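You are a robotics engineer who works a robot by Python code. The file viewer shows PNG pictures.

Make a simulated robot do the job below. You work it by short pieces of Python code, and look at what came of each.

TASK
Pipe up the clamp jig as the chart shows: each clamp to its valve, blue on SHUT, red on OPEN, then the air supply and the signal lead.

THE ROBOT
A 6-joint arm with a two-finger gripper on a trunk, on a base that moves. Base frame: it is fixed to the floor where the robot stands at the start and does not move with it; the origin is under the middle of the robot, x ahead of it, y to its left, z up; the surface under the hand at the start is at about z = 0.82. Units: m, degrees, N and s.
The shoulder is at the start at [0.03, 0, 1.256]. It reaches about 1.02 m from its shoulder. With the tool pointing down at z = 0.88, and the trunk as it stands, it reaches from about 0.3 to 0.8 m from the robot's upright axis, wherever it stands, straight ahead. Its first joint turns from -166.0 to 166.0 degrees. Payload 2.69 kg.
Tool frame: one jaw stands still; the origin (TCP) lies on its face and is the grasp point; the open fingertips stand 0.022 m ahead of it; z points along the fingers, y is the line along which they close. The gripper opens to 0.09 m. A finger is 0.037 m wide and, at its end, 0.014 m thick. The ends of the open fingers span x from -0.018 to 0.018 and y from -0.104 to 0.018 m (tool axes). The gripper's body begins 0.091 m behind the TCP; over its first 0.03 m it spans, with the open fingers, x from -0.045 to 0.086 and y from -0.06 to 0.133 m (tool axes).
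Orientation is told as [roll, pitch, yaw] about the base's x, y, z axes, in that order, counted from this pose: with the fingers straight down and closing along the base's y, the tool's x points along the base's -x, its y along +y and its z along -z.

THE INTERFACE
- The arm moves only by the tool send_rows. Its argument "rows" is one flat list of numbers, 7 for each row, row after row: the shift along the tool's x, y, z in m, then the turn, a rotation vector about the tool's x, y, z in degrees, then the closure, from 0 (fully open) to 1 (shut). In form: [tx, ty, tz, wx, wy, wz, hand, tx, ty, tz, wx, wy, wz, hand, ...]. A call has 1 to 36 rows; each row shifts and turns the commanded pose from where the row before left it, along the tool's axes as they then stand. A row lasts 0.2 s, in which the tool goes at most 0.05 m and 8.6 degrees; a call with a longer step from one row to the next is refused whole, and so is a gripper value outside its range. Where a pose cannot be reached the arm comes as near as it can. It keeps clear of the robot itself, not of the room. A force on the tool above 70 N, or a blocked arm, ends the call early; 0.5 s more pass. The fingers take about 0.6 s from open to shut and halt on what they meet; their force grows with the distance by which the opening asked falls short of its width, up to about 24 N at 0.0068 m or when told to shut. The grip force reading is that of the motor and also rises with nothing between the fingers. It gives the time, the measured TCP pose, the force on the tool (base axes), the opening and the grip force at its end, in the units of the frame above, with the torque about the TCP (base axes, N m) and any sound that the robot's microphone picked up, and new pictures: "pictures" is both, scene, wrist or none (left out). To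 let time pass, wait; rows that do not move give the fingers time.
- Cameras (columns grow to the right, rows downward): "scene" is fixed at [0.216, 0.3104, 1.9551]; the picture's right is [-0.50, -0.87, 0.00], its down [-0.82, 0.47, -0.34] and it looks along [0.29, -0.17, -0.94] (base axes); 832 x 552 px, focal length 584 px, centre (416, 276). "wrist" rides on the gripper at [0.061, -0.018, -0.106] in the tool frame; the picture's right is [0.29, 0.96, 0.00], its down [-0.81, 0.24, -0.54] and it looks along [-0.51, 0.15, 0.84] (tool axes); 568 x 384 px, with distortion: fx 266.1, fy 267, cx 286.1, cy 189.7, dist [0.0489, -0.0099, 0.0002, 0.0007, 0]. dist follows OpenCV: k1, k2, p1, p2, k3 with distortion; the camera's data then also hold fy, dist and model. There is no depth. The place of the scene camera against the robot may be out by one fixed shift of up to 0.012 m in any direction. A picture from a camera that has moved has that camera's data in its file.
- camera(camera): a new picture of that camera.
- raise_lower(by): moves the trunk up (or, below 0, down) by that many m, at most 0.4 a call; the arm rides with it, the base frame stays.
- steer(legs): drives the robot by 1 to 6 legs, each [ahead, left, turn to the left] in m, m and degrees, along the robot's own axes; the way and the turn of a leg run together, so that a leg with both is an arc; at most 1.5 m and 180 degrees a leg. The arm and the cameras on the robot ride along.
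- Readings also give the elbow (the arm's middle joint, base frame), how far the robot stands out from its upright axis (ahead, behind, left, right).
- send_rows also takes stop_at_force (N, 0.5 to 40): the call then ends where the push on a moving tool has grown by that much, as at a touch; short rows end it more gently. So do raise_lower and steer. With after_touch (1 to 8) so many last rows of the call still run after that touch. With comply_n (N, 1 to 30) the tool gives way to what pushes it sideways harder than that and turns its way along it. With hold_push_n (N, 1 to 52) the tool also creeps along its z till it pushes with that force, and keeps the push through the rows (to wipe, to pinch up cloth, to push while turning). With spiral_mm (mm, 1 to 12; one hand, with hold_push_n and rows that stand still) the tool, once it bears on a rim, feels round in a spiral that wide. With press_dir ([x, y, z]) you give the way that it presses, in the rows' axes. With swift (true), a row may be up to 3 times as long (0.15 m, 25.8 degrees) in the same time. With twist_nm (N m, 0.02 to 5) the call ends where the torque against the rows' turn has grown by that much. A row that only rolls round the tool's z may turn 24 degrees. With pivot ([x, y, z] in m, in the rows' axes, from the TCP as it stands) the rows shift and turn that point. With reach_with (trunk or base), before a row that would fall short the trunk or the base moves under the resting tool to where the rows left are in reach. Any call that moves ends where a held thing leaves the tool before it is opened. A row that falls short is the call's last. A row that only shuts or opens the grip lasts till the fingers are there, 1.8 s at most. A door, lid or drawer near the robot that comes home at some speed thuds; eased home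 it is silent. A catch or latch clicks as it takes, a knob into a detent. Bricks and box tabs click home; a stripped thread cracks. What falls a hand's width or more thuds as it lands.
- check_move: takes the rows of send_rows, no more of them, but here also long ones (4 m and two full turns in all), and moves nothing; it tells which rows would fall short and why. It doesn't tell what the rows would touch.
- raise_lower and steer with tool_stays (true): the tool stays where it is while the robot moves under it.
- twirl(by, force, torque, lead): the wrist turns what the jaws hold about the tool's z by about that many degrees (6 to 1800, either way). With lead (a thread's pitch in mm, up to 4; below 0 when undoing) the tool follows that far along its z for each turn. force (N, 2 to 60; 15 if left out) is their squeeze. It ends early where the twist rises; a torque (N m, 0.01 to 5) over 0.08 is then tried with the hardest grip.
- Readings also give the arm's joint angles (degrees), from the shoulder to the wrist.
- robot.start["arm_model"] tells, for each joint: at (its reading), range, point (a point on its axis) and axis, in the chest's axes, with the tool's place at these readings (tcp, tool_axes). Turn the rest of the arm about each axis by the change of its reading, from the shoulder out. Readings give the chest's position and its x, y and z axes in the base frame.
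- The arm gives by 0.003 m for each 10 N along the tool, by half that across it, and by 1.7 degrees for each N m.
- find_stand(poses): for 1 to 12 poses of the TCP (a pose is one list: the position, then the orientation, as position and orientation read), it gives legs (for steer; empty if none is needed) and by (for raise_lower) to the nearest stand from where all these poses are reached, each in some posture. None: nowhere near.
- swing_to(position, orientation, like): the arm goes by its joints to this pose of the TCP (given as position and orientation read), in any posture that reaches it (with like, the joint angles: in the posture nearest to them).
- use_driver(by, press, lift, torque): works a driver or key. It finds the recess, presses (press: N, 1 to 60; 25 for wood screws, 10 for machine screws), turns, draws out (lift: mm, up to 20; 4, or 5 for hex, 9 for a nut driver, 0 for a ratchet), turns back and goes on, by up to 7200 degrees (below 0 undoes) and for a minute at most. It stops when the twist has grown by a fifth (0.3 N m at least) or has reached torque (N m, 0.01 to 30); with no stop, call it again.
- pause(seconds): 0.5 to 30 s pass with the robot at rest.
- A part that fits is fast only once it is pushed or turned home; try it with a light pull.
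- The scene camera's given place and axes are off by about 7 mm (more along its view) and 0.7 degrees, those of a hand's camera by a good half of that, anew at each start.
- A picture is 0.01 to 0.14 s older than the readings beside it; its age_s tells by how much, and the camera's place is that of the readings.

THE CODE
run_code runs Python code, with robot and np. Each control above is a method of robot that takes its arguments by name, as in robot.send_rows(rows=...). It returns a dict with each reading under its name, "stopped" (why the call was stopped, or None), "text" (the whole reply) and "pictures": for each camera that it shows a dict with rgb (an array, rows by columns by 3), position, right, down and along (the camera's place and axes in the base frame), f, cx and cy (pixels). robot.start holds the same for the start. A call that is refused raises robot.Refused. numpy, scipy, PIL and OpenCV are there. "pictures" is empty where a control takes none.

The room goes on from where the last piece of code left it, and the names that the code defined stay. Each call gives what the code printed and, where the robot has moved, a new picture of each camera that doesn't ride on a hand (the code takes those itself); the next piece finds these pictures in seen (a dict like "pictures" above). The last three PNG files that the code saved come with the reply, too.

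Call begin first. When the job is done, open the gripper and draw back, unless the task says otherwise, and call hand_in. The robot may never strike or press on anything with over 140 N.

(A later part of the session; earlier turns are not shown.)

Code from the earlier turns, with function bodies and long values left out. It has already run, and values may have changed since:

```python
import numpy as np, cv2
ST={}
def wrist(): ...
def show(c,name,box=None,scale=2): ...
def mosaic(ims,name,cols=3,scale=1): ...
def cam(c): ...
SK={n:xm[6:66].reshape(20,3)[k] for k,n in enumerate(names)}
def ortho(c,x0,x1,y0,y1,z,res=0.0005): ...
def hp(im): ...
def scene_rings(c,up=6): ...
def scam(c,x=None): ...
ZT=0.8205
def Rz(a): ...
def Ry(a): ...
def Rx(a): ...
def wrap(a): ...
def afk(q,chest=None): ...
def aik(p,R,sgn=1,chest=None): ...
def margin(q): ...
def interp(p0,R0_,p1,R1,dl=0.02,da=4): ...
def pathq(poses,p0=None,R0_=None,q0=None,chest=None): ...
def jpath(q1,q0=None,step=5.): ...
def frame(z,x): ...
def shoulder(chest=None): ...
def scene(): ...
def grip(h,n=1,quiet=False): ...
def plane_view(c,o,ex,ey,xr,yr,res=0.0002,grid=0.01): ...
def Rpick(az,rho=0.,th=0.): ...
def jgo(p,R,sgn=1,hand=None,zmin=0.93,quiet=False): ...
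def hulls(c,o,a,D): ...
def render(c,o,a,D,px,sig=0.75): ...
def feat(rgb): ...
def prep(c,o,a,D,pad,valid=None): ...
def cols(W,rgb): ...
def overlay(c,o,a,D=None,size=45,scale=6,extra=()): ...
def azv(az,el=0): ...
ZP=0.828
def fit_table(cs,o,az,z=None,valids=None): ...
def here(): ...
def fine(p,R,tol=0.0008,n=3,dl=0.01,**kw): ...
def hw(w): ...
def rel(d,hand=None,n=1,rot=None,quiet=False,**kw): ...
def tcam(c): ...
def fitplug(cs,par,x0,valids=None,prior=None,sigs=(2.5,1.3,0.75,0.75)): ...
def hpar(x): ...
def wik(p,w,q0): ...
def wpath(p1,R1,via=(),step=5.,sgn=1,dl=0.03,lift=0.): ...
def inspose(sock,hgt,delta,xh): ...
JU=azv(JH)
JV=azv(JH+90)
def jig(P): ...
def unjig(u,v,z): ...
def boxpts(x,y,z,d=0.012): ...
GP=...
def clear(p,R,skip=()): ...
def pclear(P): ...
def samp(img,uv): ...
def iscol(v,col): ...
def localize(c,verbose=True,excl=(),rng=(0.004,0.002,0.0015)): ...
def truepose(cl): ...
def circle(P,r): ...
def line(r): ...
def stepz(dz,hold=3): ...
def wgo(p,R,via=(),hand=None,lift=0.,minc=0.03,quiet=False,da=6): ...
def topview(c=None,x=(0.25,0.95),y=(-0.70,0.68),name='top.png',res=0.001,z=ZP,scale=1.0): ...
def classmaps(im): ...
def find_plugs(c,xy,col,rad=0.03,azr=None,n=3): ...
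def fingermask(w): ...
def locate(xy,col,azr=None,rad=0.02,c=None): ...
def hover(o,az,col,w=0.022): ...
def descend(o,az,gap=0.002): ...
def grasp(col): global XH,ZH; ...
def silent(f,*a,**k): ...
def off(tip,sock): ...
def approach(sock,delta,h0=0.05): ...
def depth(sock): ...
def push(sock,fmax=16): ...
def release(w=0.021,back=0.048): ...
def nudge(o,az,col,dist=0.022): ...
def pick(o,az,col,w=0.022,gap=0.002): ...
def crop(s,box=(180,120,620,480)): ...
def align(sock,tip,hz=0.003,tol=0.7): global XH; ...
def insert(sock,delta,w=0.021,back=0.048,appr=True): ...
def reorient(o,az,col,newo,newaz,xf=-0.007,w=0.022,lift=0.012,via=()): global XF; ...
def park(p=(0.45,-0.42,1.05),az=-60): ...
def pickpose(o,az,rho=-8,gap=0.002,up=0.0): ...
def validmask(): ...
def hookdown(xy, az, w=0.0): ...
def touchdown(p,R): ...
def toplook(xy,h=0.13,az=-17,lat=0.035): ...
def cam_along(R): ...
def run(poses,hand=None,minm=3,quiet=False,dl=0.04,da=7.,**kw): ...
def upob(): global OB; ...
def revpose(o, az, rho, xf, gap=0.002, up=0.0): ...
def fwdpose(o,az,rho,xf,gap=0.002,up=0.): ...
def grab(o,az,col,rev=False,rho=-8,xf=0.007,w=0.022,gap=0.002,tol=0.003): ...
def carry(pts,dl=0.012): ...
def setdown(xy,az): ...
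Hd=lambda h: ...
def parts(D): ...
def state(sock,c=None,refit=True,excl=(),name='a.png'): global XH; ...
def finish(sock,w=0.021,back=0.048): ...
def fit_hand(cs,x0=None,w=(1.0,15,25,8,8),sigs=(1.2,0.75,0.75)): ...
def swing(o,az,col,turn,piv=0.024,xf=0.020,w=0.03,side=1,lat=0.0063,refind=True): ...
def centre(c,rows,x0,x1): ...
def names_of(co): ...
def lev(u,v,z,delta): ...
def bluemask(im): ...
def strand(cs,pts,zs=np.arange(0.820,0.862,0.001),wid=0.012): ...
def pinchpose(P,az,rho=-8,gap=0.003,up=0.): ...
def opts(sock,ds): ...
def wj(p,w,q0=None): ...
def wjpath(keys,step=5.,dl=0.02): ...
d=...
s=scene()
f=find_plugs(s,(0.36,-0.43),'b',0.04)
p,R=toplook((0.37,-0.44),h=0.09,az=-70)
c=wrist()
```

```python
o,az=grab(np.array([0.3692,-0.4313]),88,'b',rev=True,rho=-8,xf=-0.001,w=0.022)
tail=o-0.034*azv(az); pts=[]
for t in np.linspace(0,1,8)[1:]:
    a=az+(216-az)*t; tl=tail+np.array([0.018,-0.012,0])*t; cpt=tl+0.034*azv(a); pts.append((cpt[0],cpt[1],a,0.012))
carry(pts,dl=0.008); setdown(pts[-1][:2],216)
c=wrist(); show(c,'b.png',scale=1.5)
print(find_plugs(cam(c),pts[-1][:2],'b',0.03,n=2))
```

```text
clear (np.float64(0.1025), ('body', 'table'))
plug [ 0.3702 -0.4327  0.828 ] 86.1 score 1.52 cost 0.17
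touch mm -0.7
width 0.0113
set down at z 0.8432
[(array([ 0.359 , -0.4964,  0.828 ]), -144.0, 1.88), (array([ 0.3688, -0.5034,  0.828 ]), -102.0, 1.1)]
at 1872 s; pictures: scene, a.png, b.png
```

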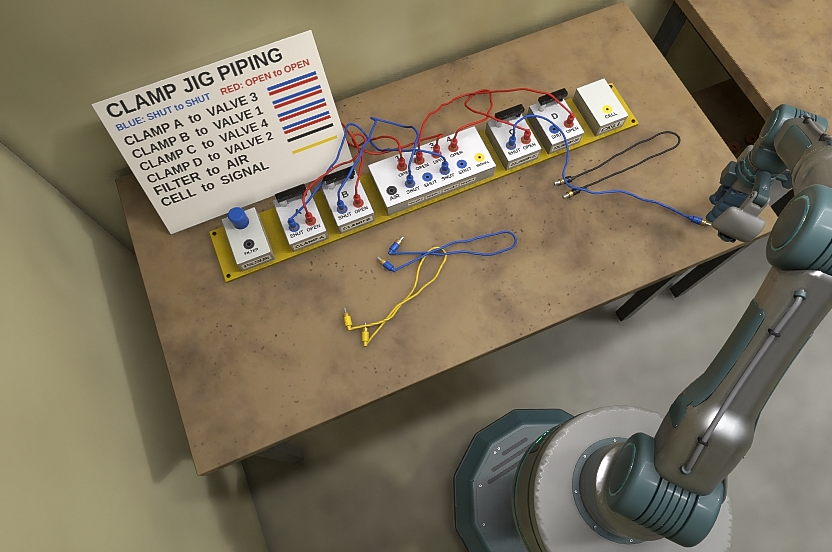

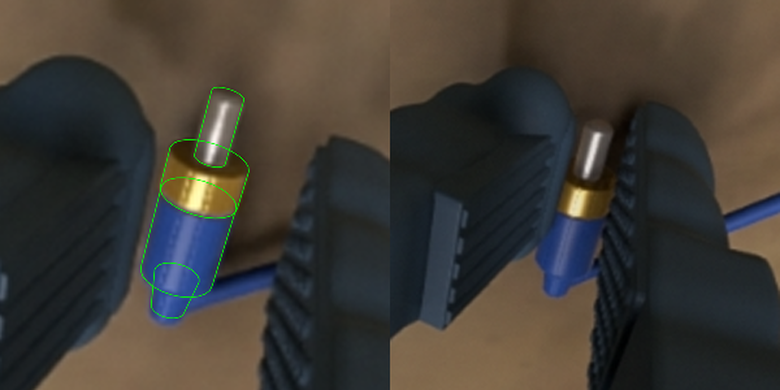

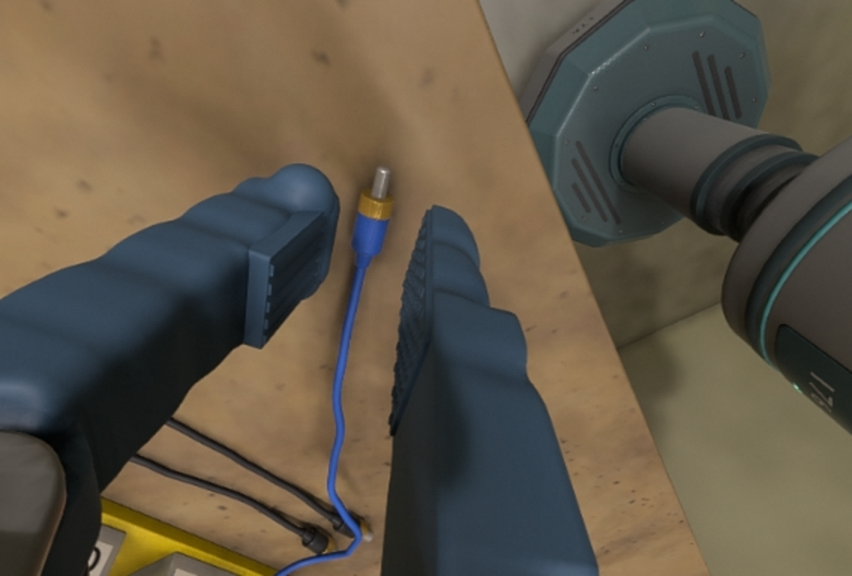

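```python
run([(ST['p']+[0,0,0.04],ST['R'])],quiet=True)
pick(np.array([0.359,-0.4964]),-144,'b')
p,R=lev(-0.05,-0.16,0.40,17)
P,Q=wpath(p,R,via=[ST['p']+[0.04,0.03,0.10],(0.52,-0.36,1.15)]); print(pclear(P),Q[-1].round(0))
for k in range(0,len(P),4): print(P[k][0].round(2),'cable dir',P[k][1][:,0].round(2),'z',P[k][1][:,2].round(2),round(np.linalg.norm(P[k][0]-SK['CS']),2))
```

```text
plug [ 0.3588 -0.4982  0.828 ] -143.8 score 1.6 cost 0.18
err before descent [  0.5   0.9 -16.5]
t 1886.6 p [0.3852, -0.4904, 0.8419] F [-0.9, -0.8, 3.1] T [-0.05, 0.07, -0.01] w 0.0212 ["stopped in row 14: the force on the tool changed by as much as was asked; the commanded pose now lies on the row's line, as far along as the tool got"]
touch height mm -0.4
t 1887.8 p [0.3838, -0.4877, 0.8425] F [-0.3, 0.0, 0.0] T [-0.02, 0.0, -0.05] w 0.0114 ['mean force: [-0.16, 0.08, 0.23]']
hand [-25.48  -6.22  12.82  -0.01   0.46] 0.29 w 0.0114
(np.float64(0.0433), ('fing', 'table')) [ 30.   9.   0. 110. 120.  47.  49.]
[ 0.39 -0.48  0.89] cable dir [0.83 0.56 0.06] z [ 0.14 -0.1  -0.99] 0.41
[ 0.43 -0.45  0.98] cable dir [0.84 0.45 0.3 ] z [ 0.37 -0.07 -0.93] 0.38
[ 0.47 -0.41  1.06] cable dir [0.76 0.37 0.54] z [ 0.59 -0.03 -0.81] 0.35
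[ 0.51 -0.37  1.14] cable dir [0.59 0.29 0.75] z [ 0.78 -0.   -0.62] 0.36
[ 0.56 -0.31  1.2 ] cable dir [0.39 0.21 0.9 ] z [ 0.91  0.07 -0.41] 0.37
[ 0.62 -0.24  1.26] cable dir [0.17 0.1  0.98] z [ 0.97  0.13 -0.18] 0.39
at 1889 s; pictures: scene, a.png
```

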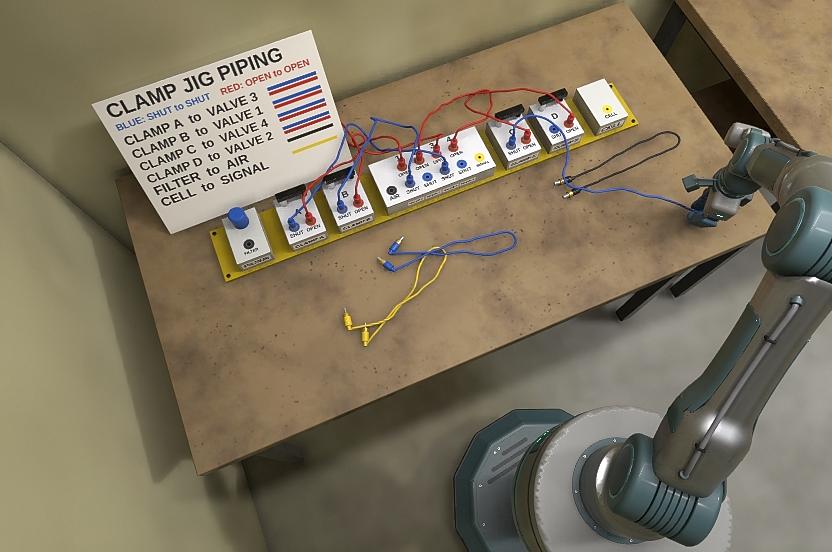

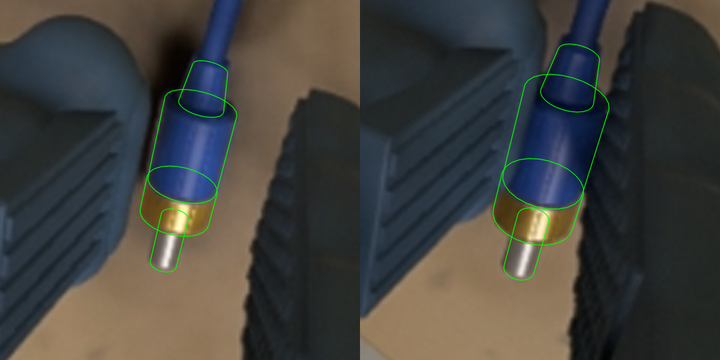

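```python
run(P,quiet=True,da=6,minm=1.5); s1=scene(); c1=wrist()
P=[lev(0.17,-0.15,0.36,17),lev(0.17,-0.13,0.19,17)]; print([aik(*x).round(0) for x in P],[clear(*x) for x in P],pathq(P)[1])
run(P,quiet=True,dl=0.02); s2=scene(); c2=wrist()
mosaic([crop(s1,(350,0,750,300)),crop(s2,(350,0,750,300))],'b.png',cols=2,scale=2); mosaic([c1['rgb'],c2['rgb']],'a.png',cols=2,scale=1.3)
```

```text
[array([ 22.,  39.,   0.,  69., 117.,  36.,  58.]), array([ 21.,  49.,   0.,  79., 137.,  47.,  33.])] [(np.float64(0.2293), ('fing', 3)), (np.float64(0.1264), ('side', 2))] 27.21859984468304
at 1899 s; pictures: scene, b.png, a.png
```

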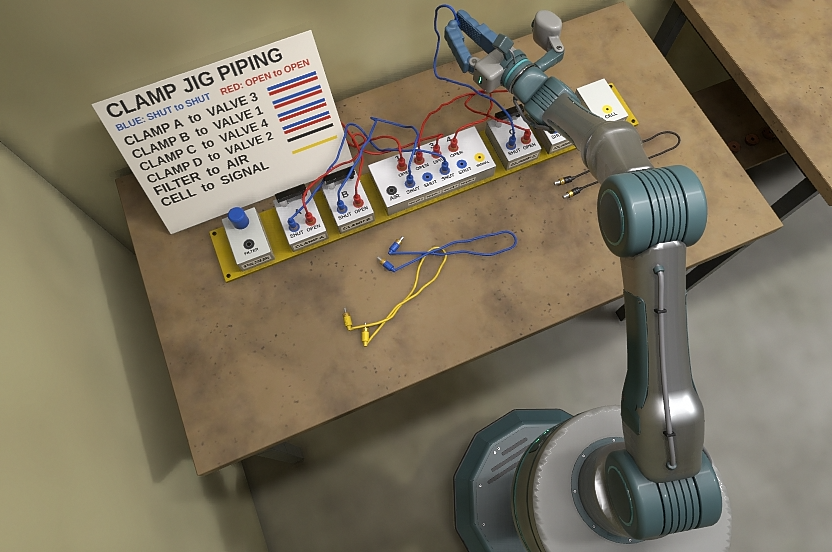

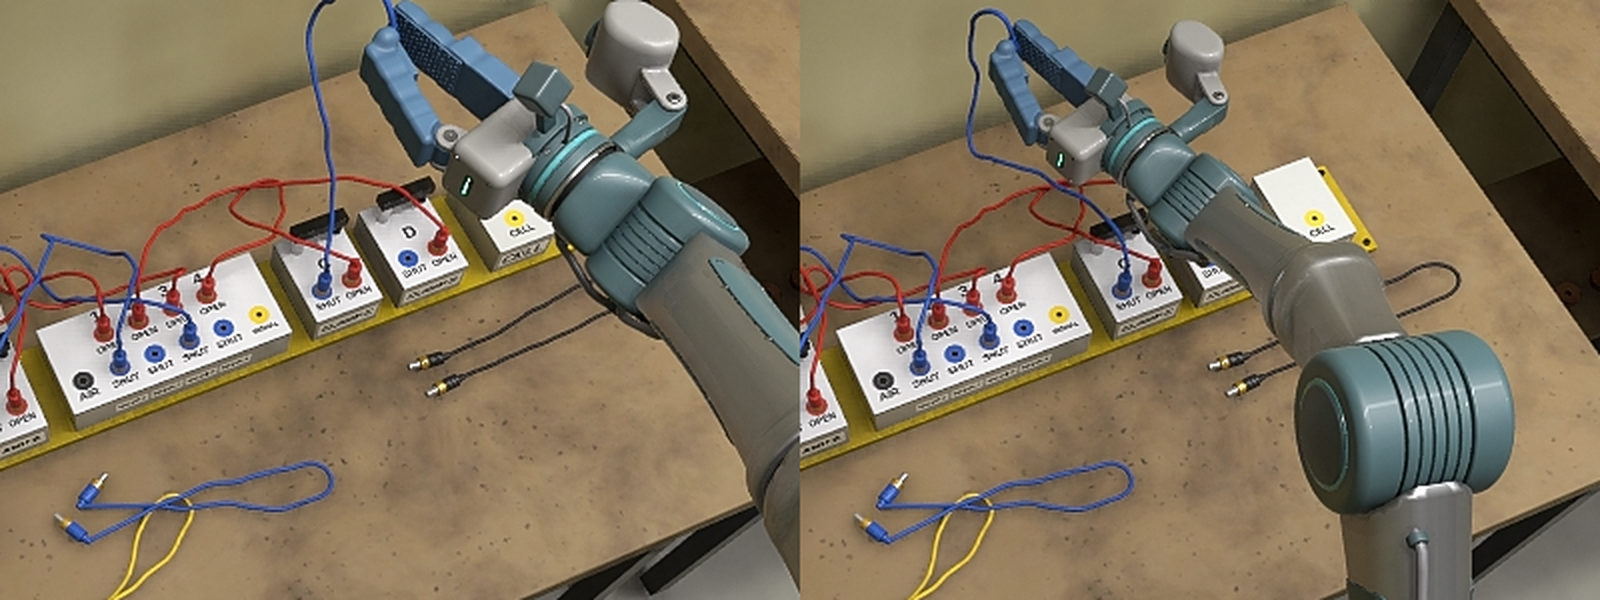

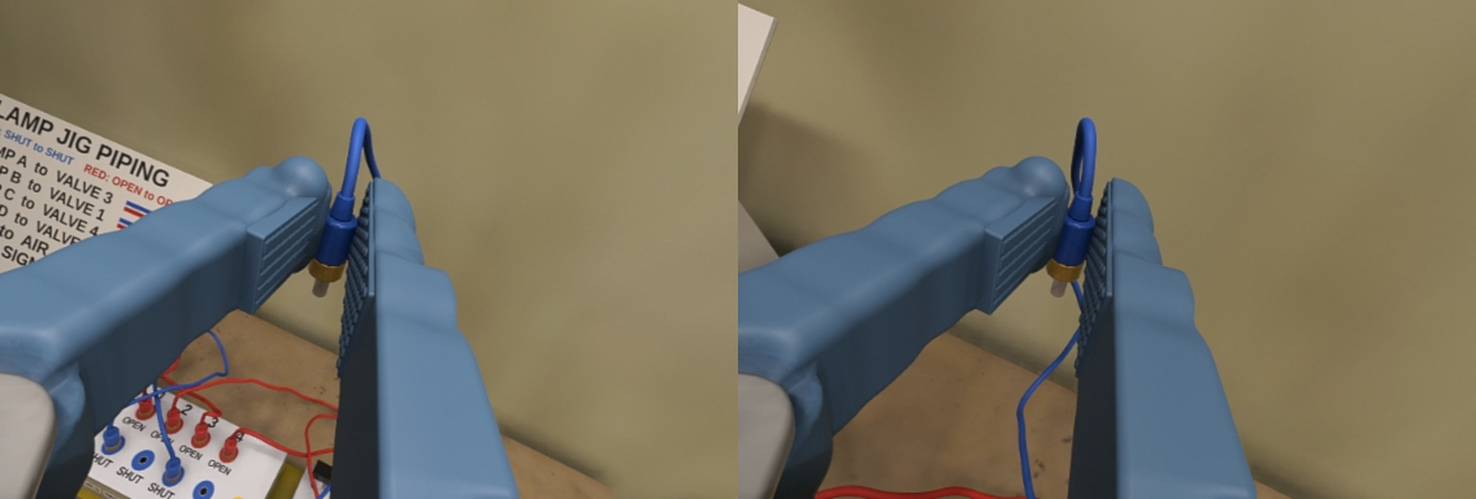

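```python
opts('S4',(13,15,17,19))
print(GP['side'].min(0),GP['side'].max(0),len(GP['fing'])); 
G=GP['fing']; print(np.unique(G[:,1:].round(4),axis=0))
P=[lev(0.02,-0.09,0.15,16),lev(-0.005,-0.08,0.075,16)]; print([clear(*x) for x in P],pathq(P)[1])
run(P,quiet=True,dl=0.015); s2=scene(); c2=wrist()
show(crop(s2,(380,40,680,280)),'b.png',scale=3.5); show(c2,'a.png',scale=1.8)
```

```text
S4 13 [ 17.  54.   0. 114. 157.  79.   3.] 7.0 7.5 (np.float64(-0.0043), ('fing', 13)) (np.float64(0.0221), ('side', 0))
S4 15 [ 18.  54.   0. 114. 154.  79.   4.] 10.1 10.6 (np.float64(-0.0029), ('fing', 13)) (np.float64(0.0168), ('side', 0))
S4 17 [ 19.  55.   0. 113. 151.  79.   5.] 13.1 13.7 (np.float64(-0.0016), ('fing', 13)) (np.float64(0.0114), ('side', 0))
S4 19 [ 20.  55.   0. 112. 148.  79.   6.] 16.1 16.8 (np.float64(-0.0002), ('fing', 13)) (np.float64(0.006), ('side', 0))
[-0.045  0.03  -0.17 ] [ 0.03   0.135 -0.068] 212
[[-0.065  -0.09  ]
 [-0.065  -0.078 ]
 [-0.065  -0.066 ]
 [-0.065  -0.054 ]
 [-0.065  -0.042 ]
 [-0.065  -0.03  ]
 [-0.05   -0.09  ]
 [-0.05   -0.078 ]
 [-0.05   -0.066 ]
 [-0.05   -0.054 ]
 [-0.05   -0.042 ]
 [-0.05   -0.03  ]
 [-0.045  -0.03  ]
 [-0.045  -0.018 ]
 [-0.045  -0.006 ]
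 [-0.045   0.006 ]
 [-0.045   0.018 ]
 [-0.035  -0.09  ]
 [-0.035  -0.078 ]
 [-0.035  -0.066 ]
 [-0.035  -0.054 ]
 [-0.035  -0.042 ]
 [-0.035  -0.03  ]
 [-0.03   -0.03  ]
 [-0.03   -0.018 ]
 [-0.03   -0.006 ]
 [-0.03    0.006 ]
 [-0.03    0.018 ]
 [-0.015  -0.03  ]
 [-0.015  -0.018 ]
 [-0.015  -0.006 ]
 [-0.015   0.006 ]
 [-0.015   0.018 ]
 [ 0.     -0.09  ]
 [ 0.     -0.0776]
 [ 0.     -0.0651]
 [ 0.     -0.0527]
 [ 0.     -0.0402]
 [ 0.     -0.0278]
 [ 0.     -0.0153]
 [ 0.     -0.0029]
 [ 0.      0.0096]
 [ 0.      0.022 ]
 [ 0.02   -0.09  ]
 [ 0.02   -0.0776]
 [ 0.02   -0.0651]
 [ 0.02   -0.0527]
 [ 0.02   -0.0402]
 [ 0.02   -0.0278]
 [ 0.02   -0.0153]
 [ 0.02   -0.0029]
 [ 0.02    0.0096]
 [ 0.02    0.022 ]]
[(np.float64(0.0998), ('side', 6)), (np.float64(0.046), ('fing', 13))] 12.477012715179626
at 1903 s; pictures: scene, b.png, a.png
```

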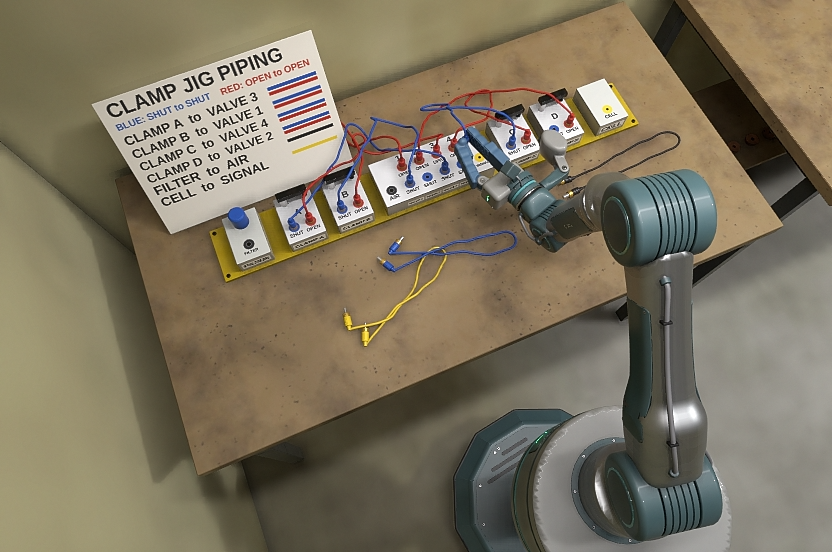

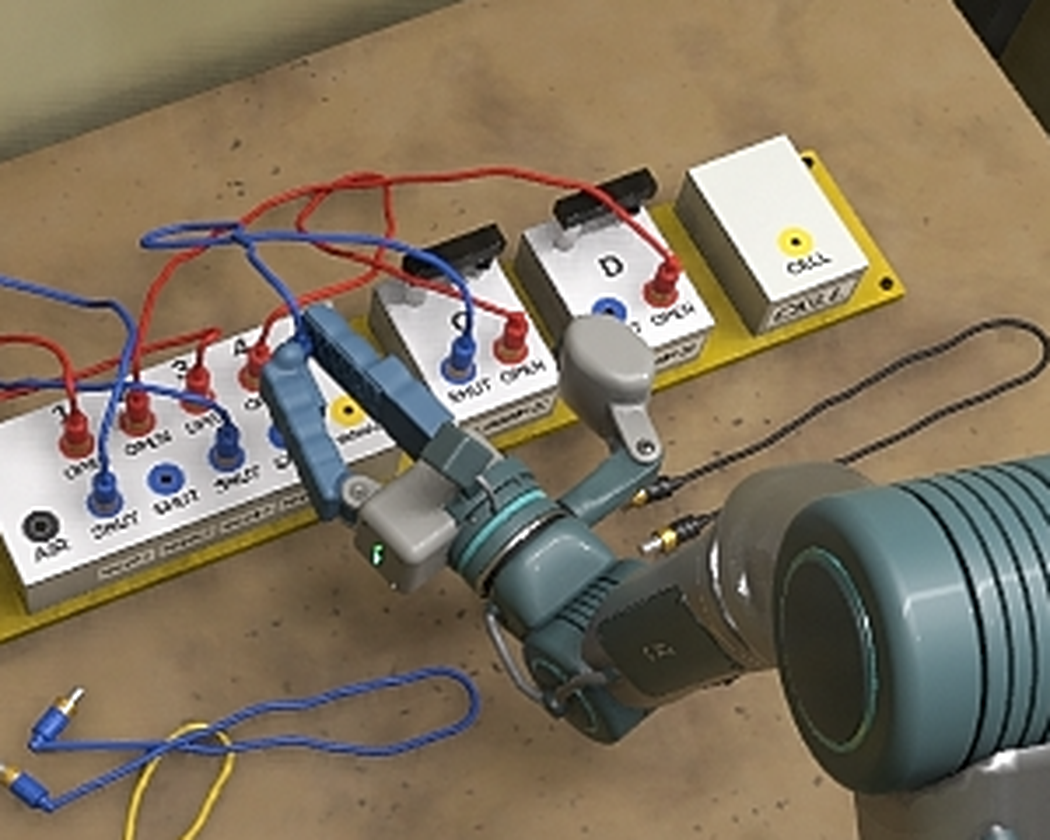

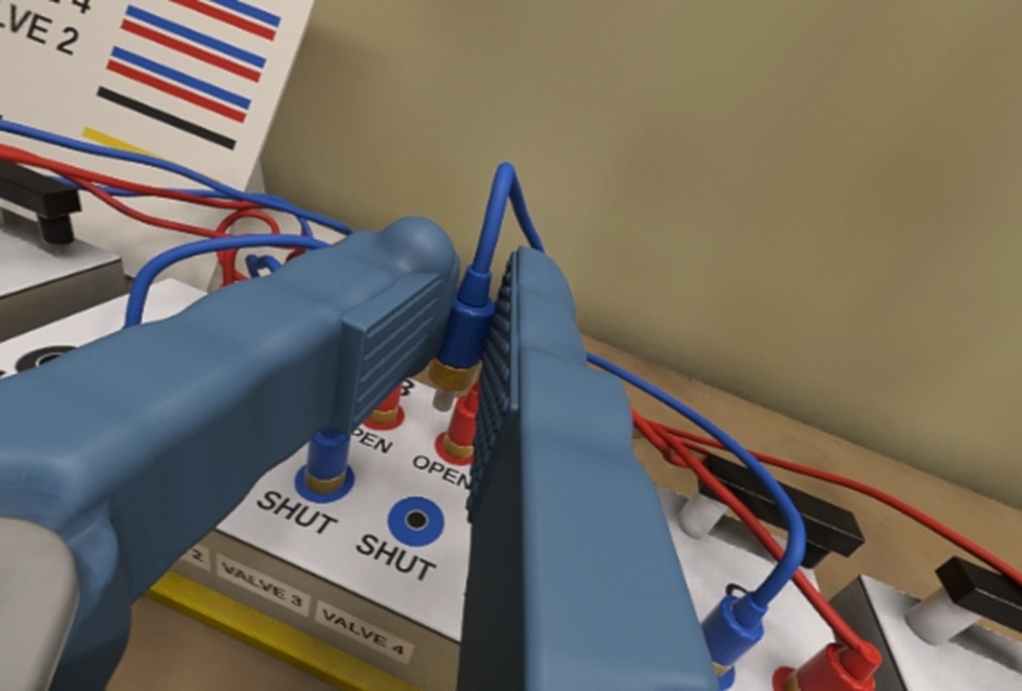

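```python
ok=insert('S4',16,w=0.019); upob()
```

```text
loc [ 0.61 -0.64  0.03  0.06  0.03  0.07  0.37] rms 0.2 {'AIR': 23, 'S1': 35, 'S4': 38, 'O1': 36, 'CS': 35, 'CO': 33}
hand [-24.92  -6.47  12.77  -0.49   0.4 ] 0.21
tip-sock (u,v,z) mm [0.73 0.22 7.55] axis [-0.2  1.1]
align [0.18 0.05 3.28] [-25.   -6.5  12.8  -0.4   0.4] [-0.3, 0.0, 0.7]
entered [ 0.18  0.5  -3.57] [0.3, -2.2, 4.2]
['heard: snap'] at step 4
forces [4.42, 6.86, 9.48, 11.4, 8.52, 9.91, 15.42, 18.56] depth [  0.06   0.44 -12.11] lateral F [-1.79, -2.66]
pull [13.66, 9.34, 4.02, -1.47, -1.38, -5.1] depth [ -0.17   0.37 -12.  ]
SEATED
at 1924 s; pictures: scene, a.png, b.png
```

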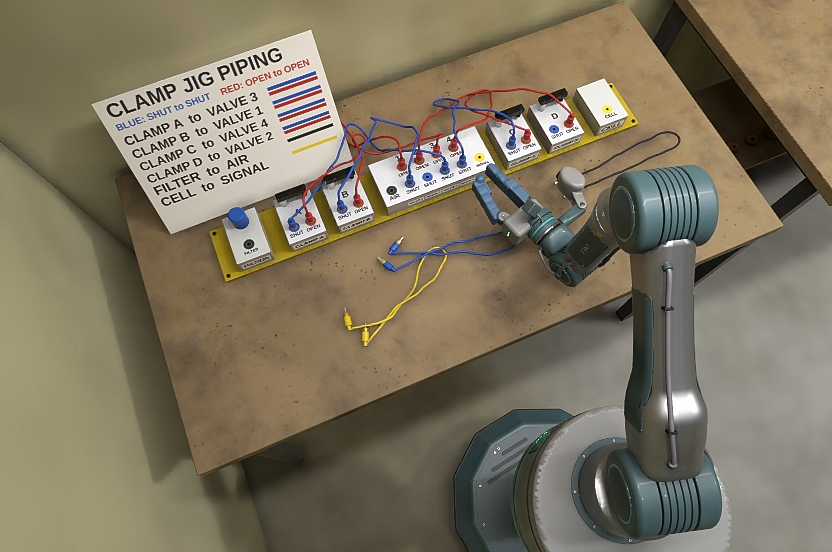

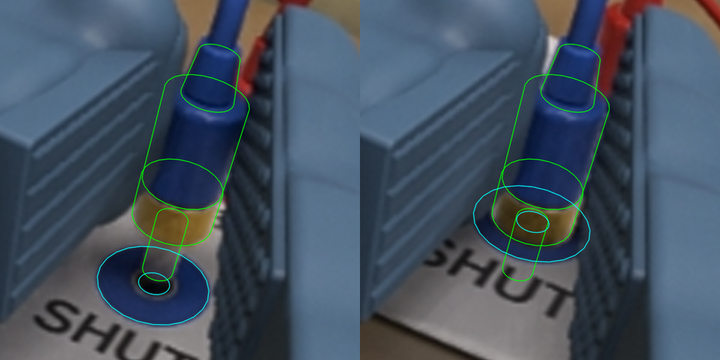

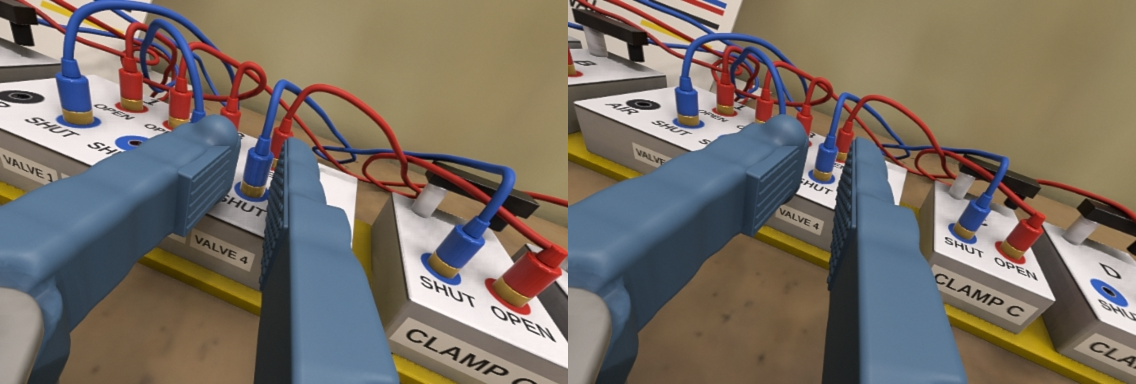

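```python
run([(ST['p']+[-0.04,0,0.13],ST['R'])],quiet=True)
R=Rpick(-15,0); p=np.array([0.655,0.15,0.93])
print(clear(p,R))
wgo(p,R,hand=hw(0.06),quiet=True,via=[(0.60,-0.02,1.08),(0.61,0.12,1.02)]); c=wrist(); show(c,'a.png',scale=1.8)
topview(cam(c),x=(0.55,0.72),y=(0.0,0.2),res=0.0002,name='b.png')
f=find_plugs(cam(c),(0.645,0.11),'b',0.045,n=3); print(f)
```

```text
(np.float64(0.0685), ('fing', 0))
[(array([0.6361, 0.1368, 0.828 ]), 18.0, 1.93), (array([0.6557, 0.0815, 0.828 ]), -66.0, 1.45), (array([0.6291, 0.1466, 0.828 ]), 60.0, 1.12)]
at 1935 s; pictures: scene, a.png, b.png
```

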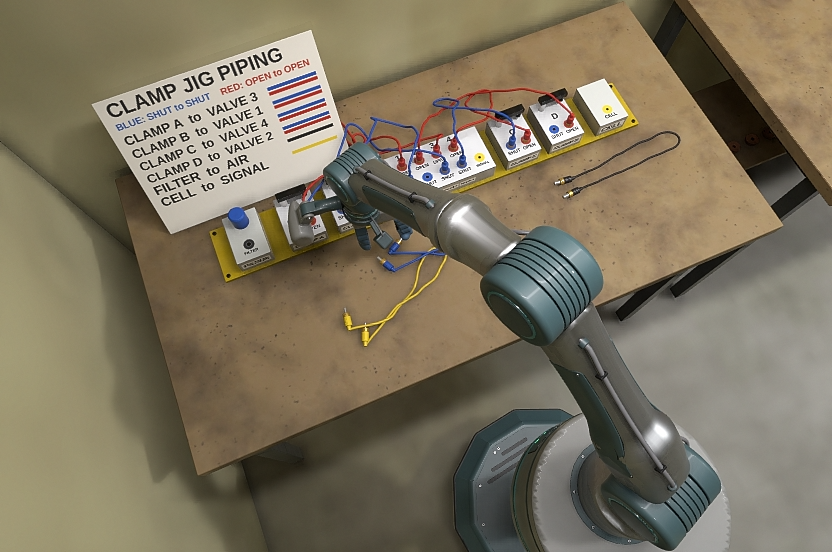

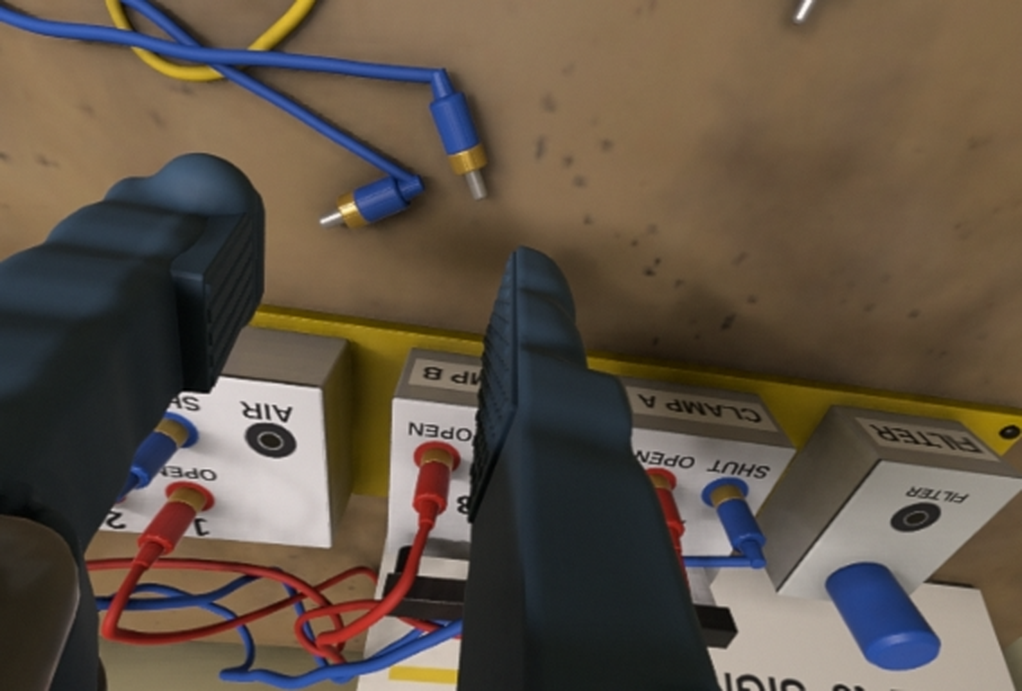

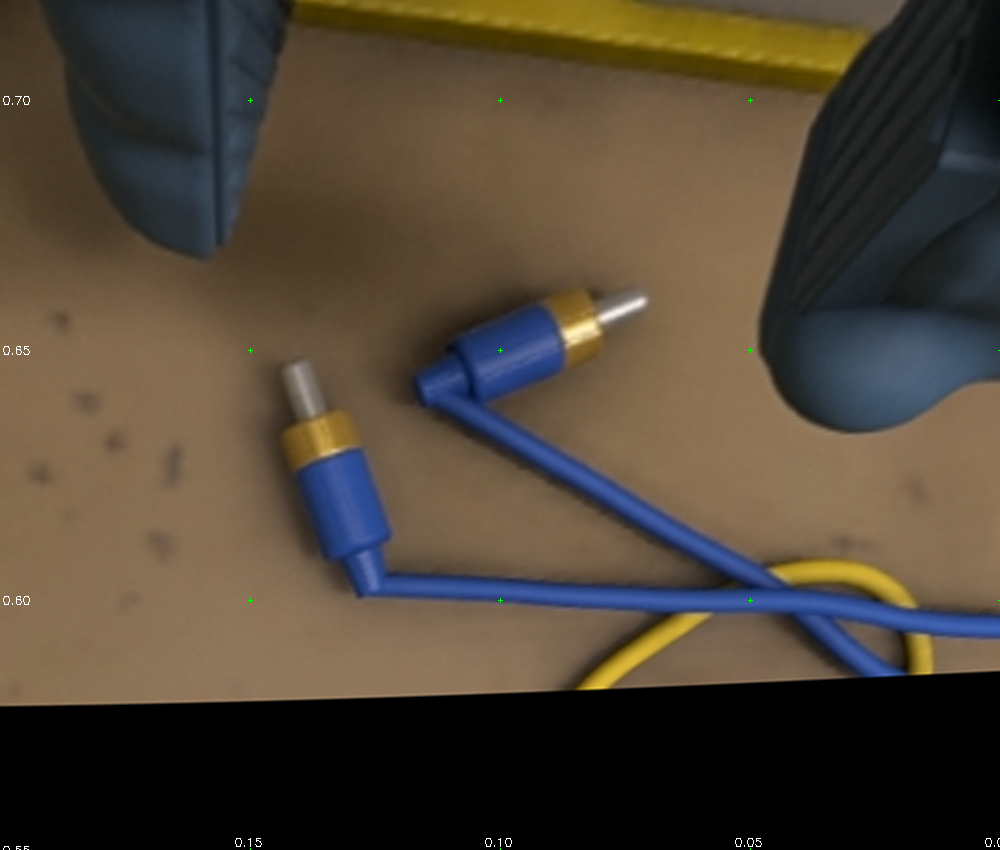

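```python
o,az=grab(np.array([0.6361,0.1368]),17,'b',rev=False,rho=-4,xf=0.013,w=0.020,gap=0.0025)
carry([(0.62,0.12,12,0.10),(0.57,-0.01,-30,0.24),(0.52,-0.17,-75,0.24)],dl=0.01); s1=scene()
carry([(0.48,-0.32,-100,0.10),(0.47,-0.38,-105,0.02)],dl=0.01); s2=scene()
mosaic([crop(s1,(330,100,780,380)),crop(s2,(330,100,780,380))],'b.png',cols=2,scale=1.8)
```

```text
clear (np.float64(0.0828), ('body', 0))
plug [0.6356 0.1368 0.828 ] 19.3 score 1.74 cost 0.11
touch mm 1.5
width 0.0001
at 1963 s; pictures: scene, a.png, b.png
```

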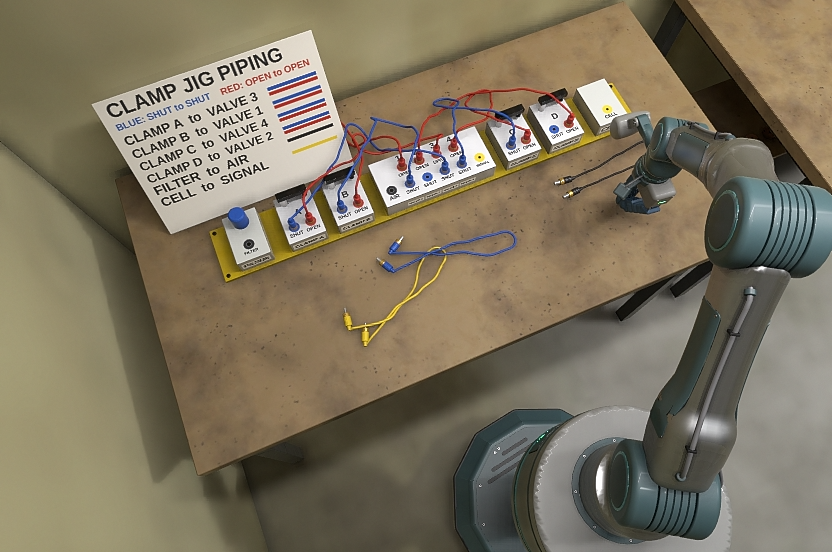

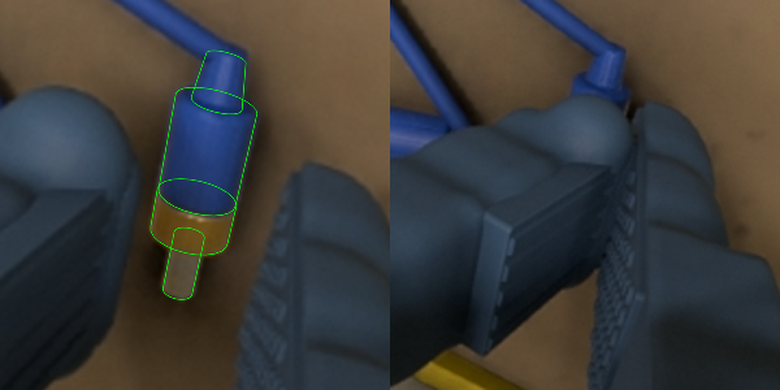

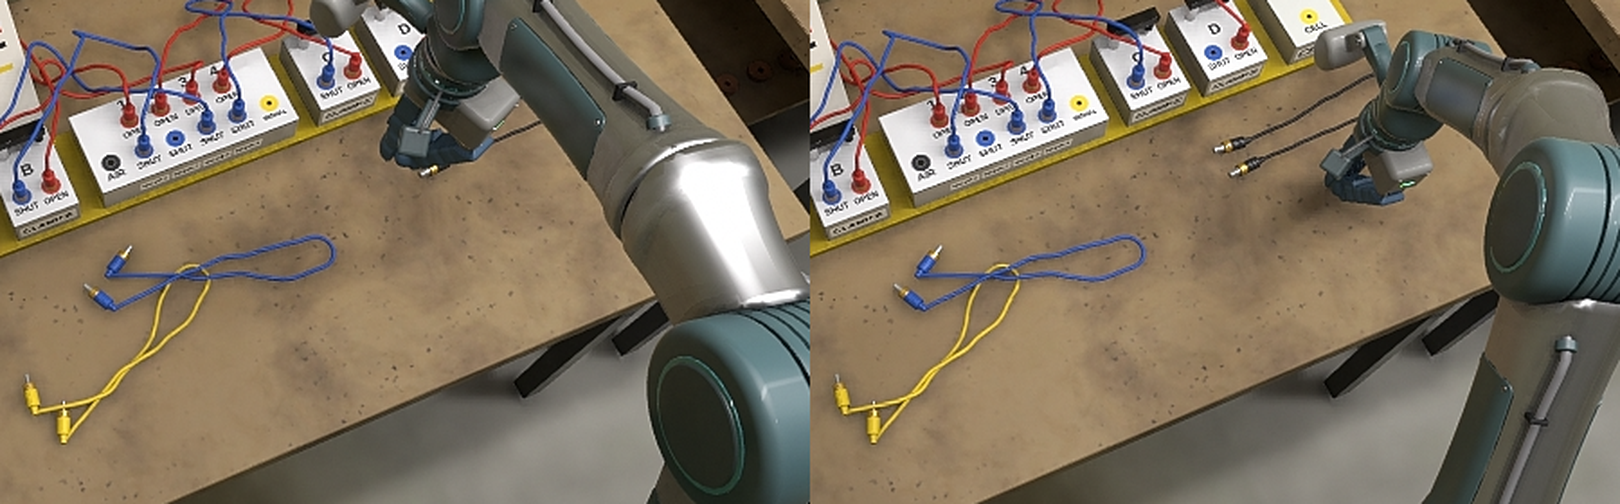

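```python
run([(ST['p']+[0,0,0.12],ST['R'])],quiet=True)
p,R=fwdpose(np.array([0.6356,0.1368,ZP]),19,-8,0.014,0.004,0.11); wgo(p,R,hand=hw(0.022),quiet=True,via=[(0.55,-0.1,1.03)])
o,az=grab(np.array([0.6356,0.1368]),19,'b',rev=False,rho=-8,xf=0.014,w=0.0225,gap=0.002,tol=0.0012)
```

```text
clear (np.float64(0.077), ('body', 0))
plug [0.6345 0.1398 0.828 ] 19.5 score 1.76 cost 0.11
touch mm 5.3
Traceback (most recent call last):
  File "code167", line 4, in <module>
    o,az=grab(np.array([0.6356,0.1368]),19,'b',rev=False,rho=-8,xf=0.014,w=0.0225,gap=0.002,tol=0.0012)
         ~~~~^^^^^^^^^^^^^^^^^^^^^^^^^^^^^^^^^^^^^^^^^^^^^^^^^^^^^^^^^^^^^^^^^^^^^^^^^^^^^^^^^^^^^^^^^^
  File "code82", line 22, in grab
    if e>tol: show(wrist(),'a.png',scale=1.5); raise RuntimeError('touched early')
                                               ^^^^^^^^^^^^^^^^^^^^^^^^^^^^^^^^^^^
RuntimeError: touched early
at 1978 s; pictures: scene, a.png
```

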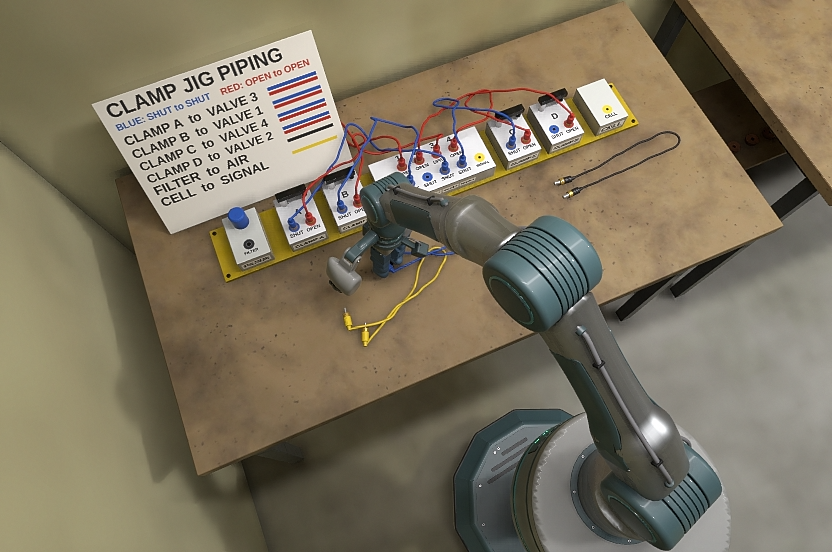

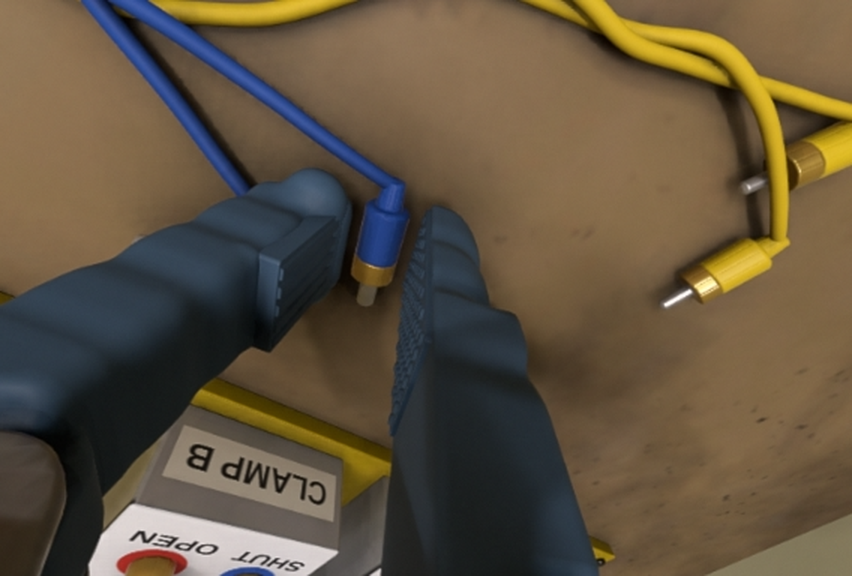

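```python
rel([0,0,0.008],n=2,quiet=True); lf=np.cross([0,0,1],azv(19))
rel(lf*0.0065-azv(19)*0.003,n=2,quiet=True)
r=silent(rel,[0,0,-0.014],n=10,stop_at_force=3); print(ST['p'][2]-(ZT+0.022))
c1=wrist(); rel([0,0,0.0015],quiet=True)
rel(lf*0.022,n=5,quiet=True); rel(-lf*0.002,quiet=True); rel([0,0,0.035],n=4,quiet=True); c=wrist()
mosaic([c1['rgb'],c['rgb']],'b.png',cols=2,scale=1.3); print(find_plugs(cam(c),(0.63,0.155),'b',0.03,n=2))
```

```text
-0.0008000000000000229
[(array([0.6222, 0.1675, 0.828 ]), 36.0, 1.83), (array([0.6124, 0.1745, 0.828 ]), 72.0, 1.06)]
at 1986 s; pictures: scene, b.png
```

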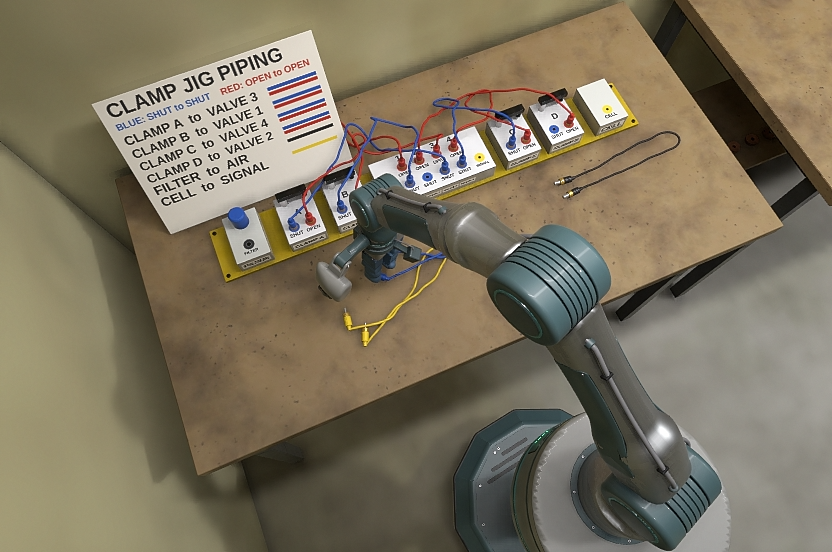

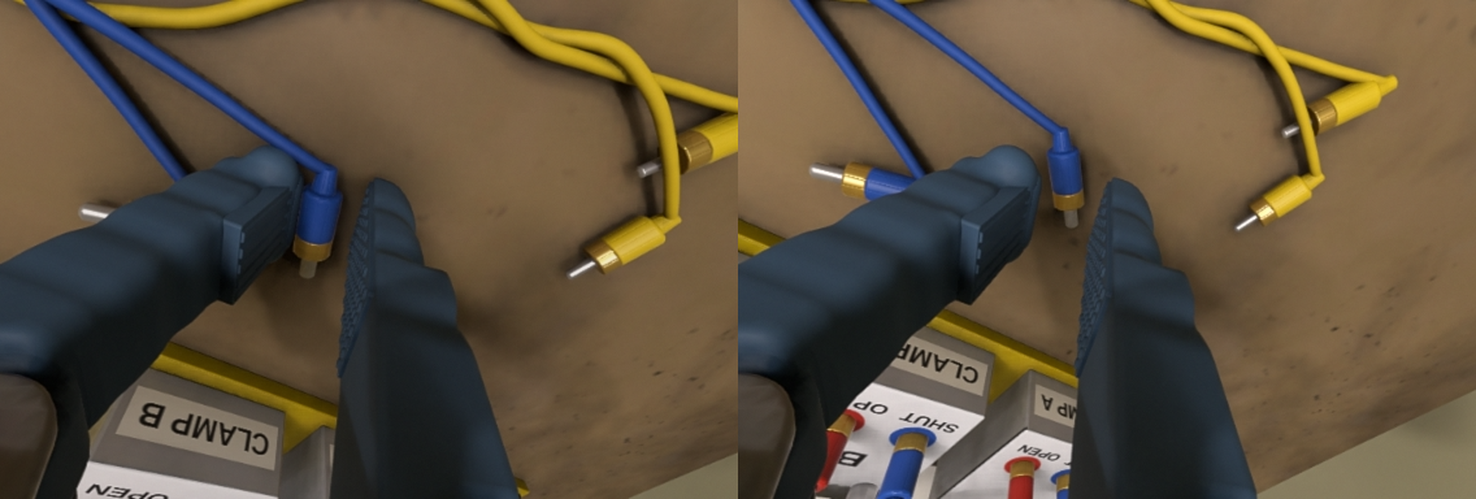

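```python
o,az=grab(np.array([0.6222,0.1675]),36,'b',rev=False,rho=-8,xf=0.012,w=0.022,gap=0.002,tol=0.0012)
if ST['r']['width']>0.0098:
    carry([(0.61,0.14,20,0.10),(0.57,0.0,-30,0.24),(0.52,-0.17,-75,0.24)],dl=0.01); s1=scene()
    carry([(0.49,-0.30,-100,0.11),(0.48,-0.36,-105,0.03)],dl=0.01); s2=scene(); print(ST['r']['width'])
    mosaic([crop(s1,(330,100,780,380)),crop(s2,(330,100,780,380))],'b.png',cols=2,scale=1.8)
```

```text
clear (np.float64(0.0787), ('body', 0))
plug [0.6199 0.1668 0.828 ] 38.6 score 1.83 cost 0.1
touch mm -0.7
width 0.0113
0.0113
at 2013 s; pictures: scene, a.png, b.png
```

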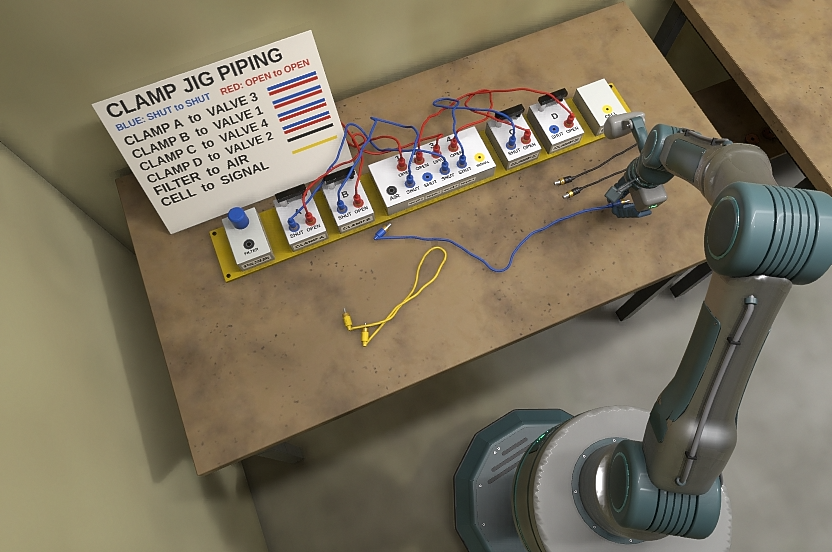

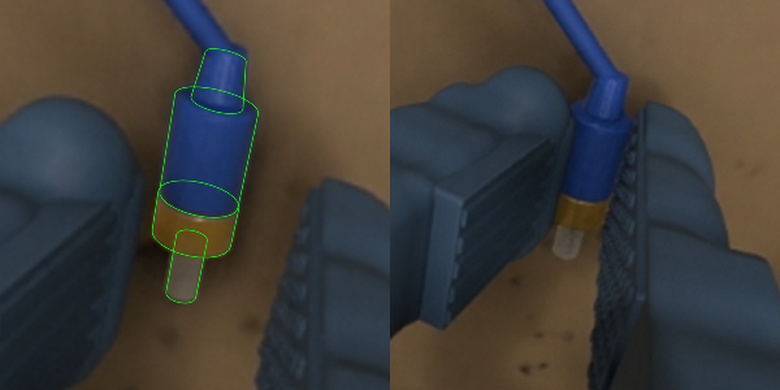

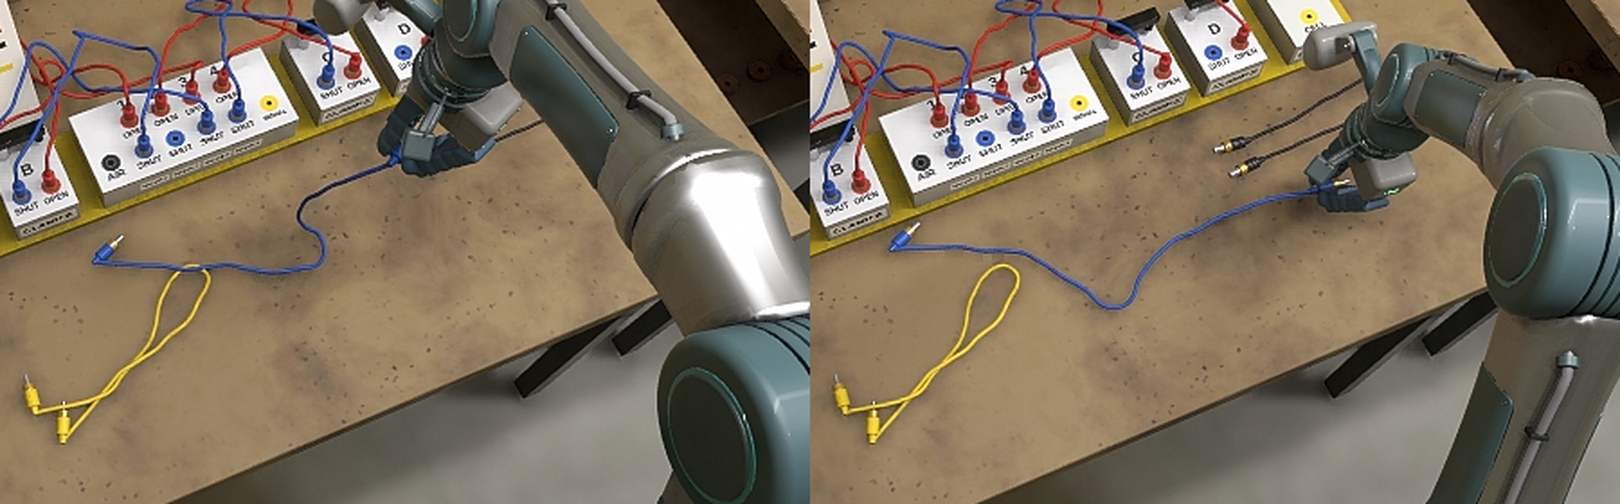

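```python
carry([(0.44,-0.45,-112,0.02),(0.42,-0.54,-108,0.015)],dl=0.01); setdown((0.42,-0.54),-108)
c=wrist(); s2=scene(); topview(s2,x=(0.28,0.75),y=(-0.62,0.36),res=0.0008,name='b.png'); show(c,'a.png',scale=1.3)
```

```text
set down at z 0.843
at 2024 s; pictures: scene, b.png, a.png
```

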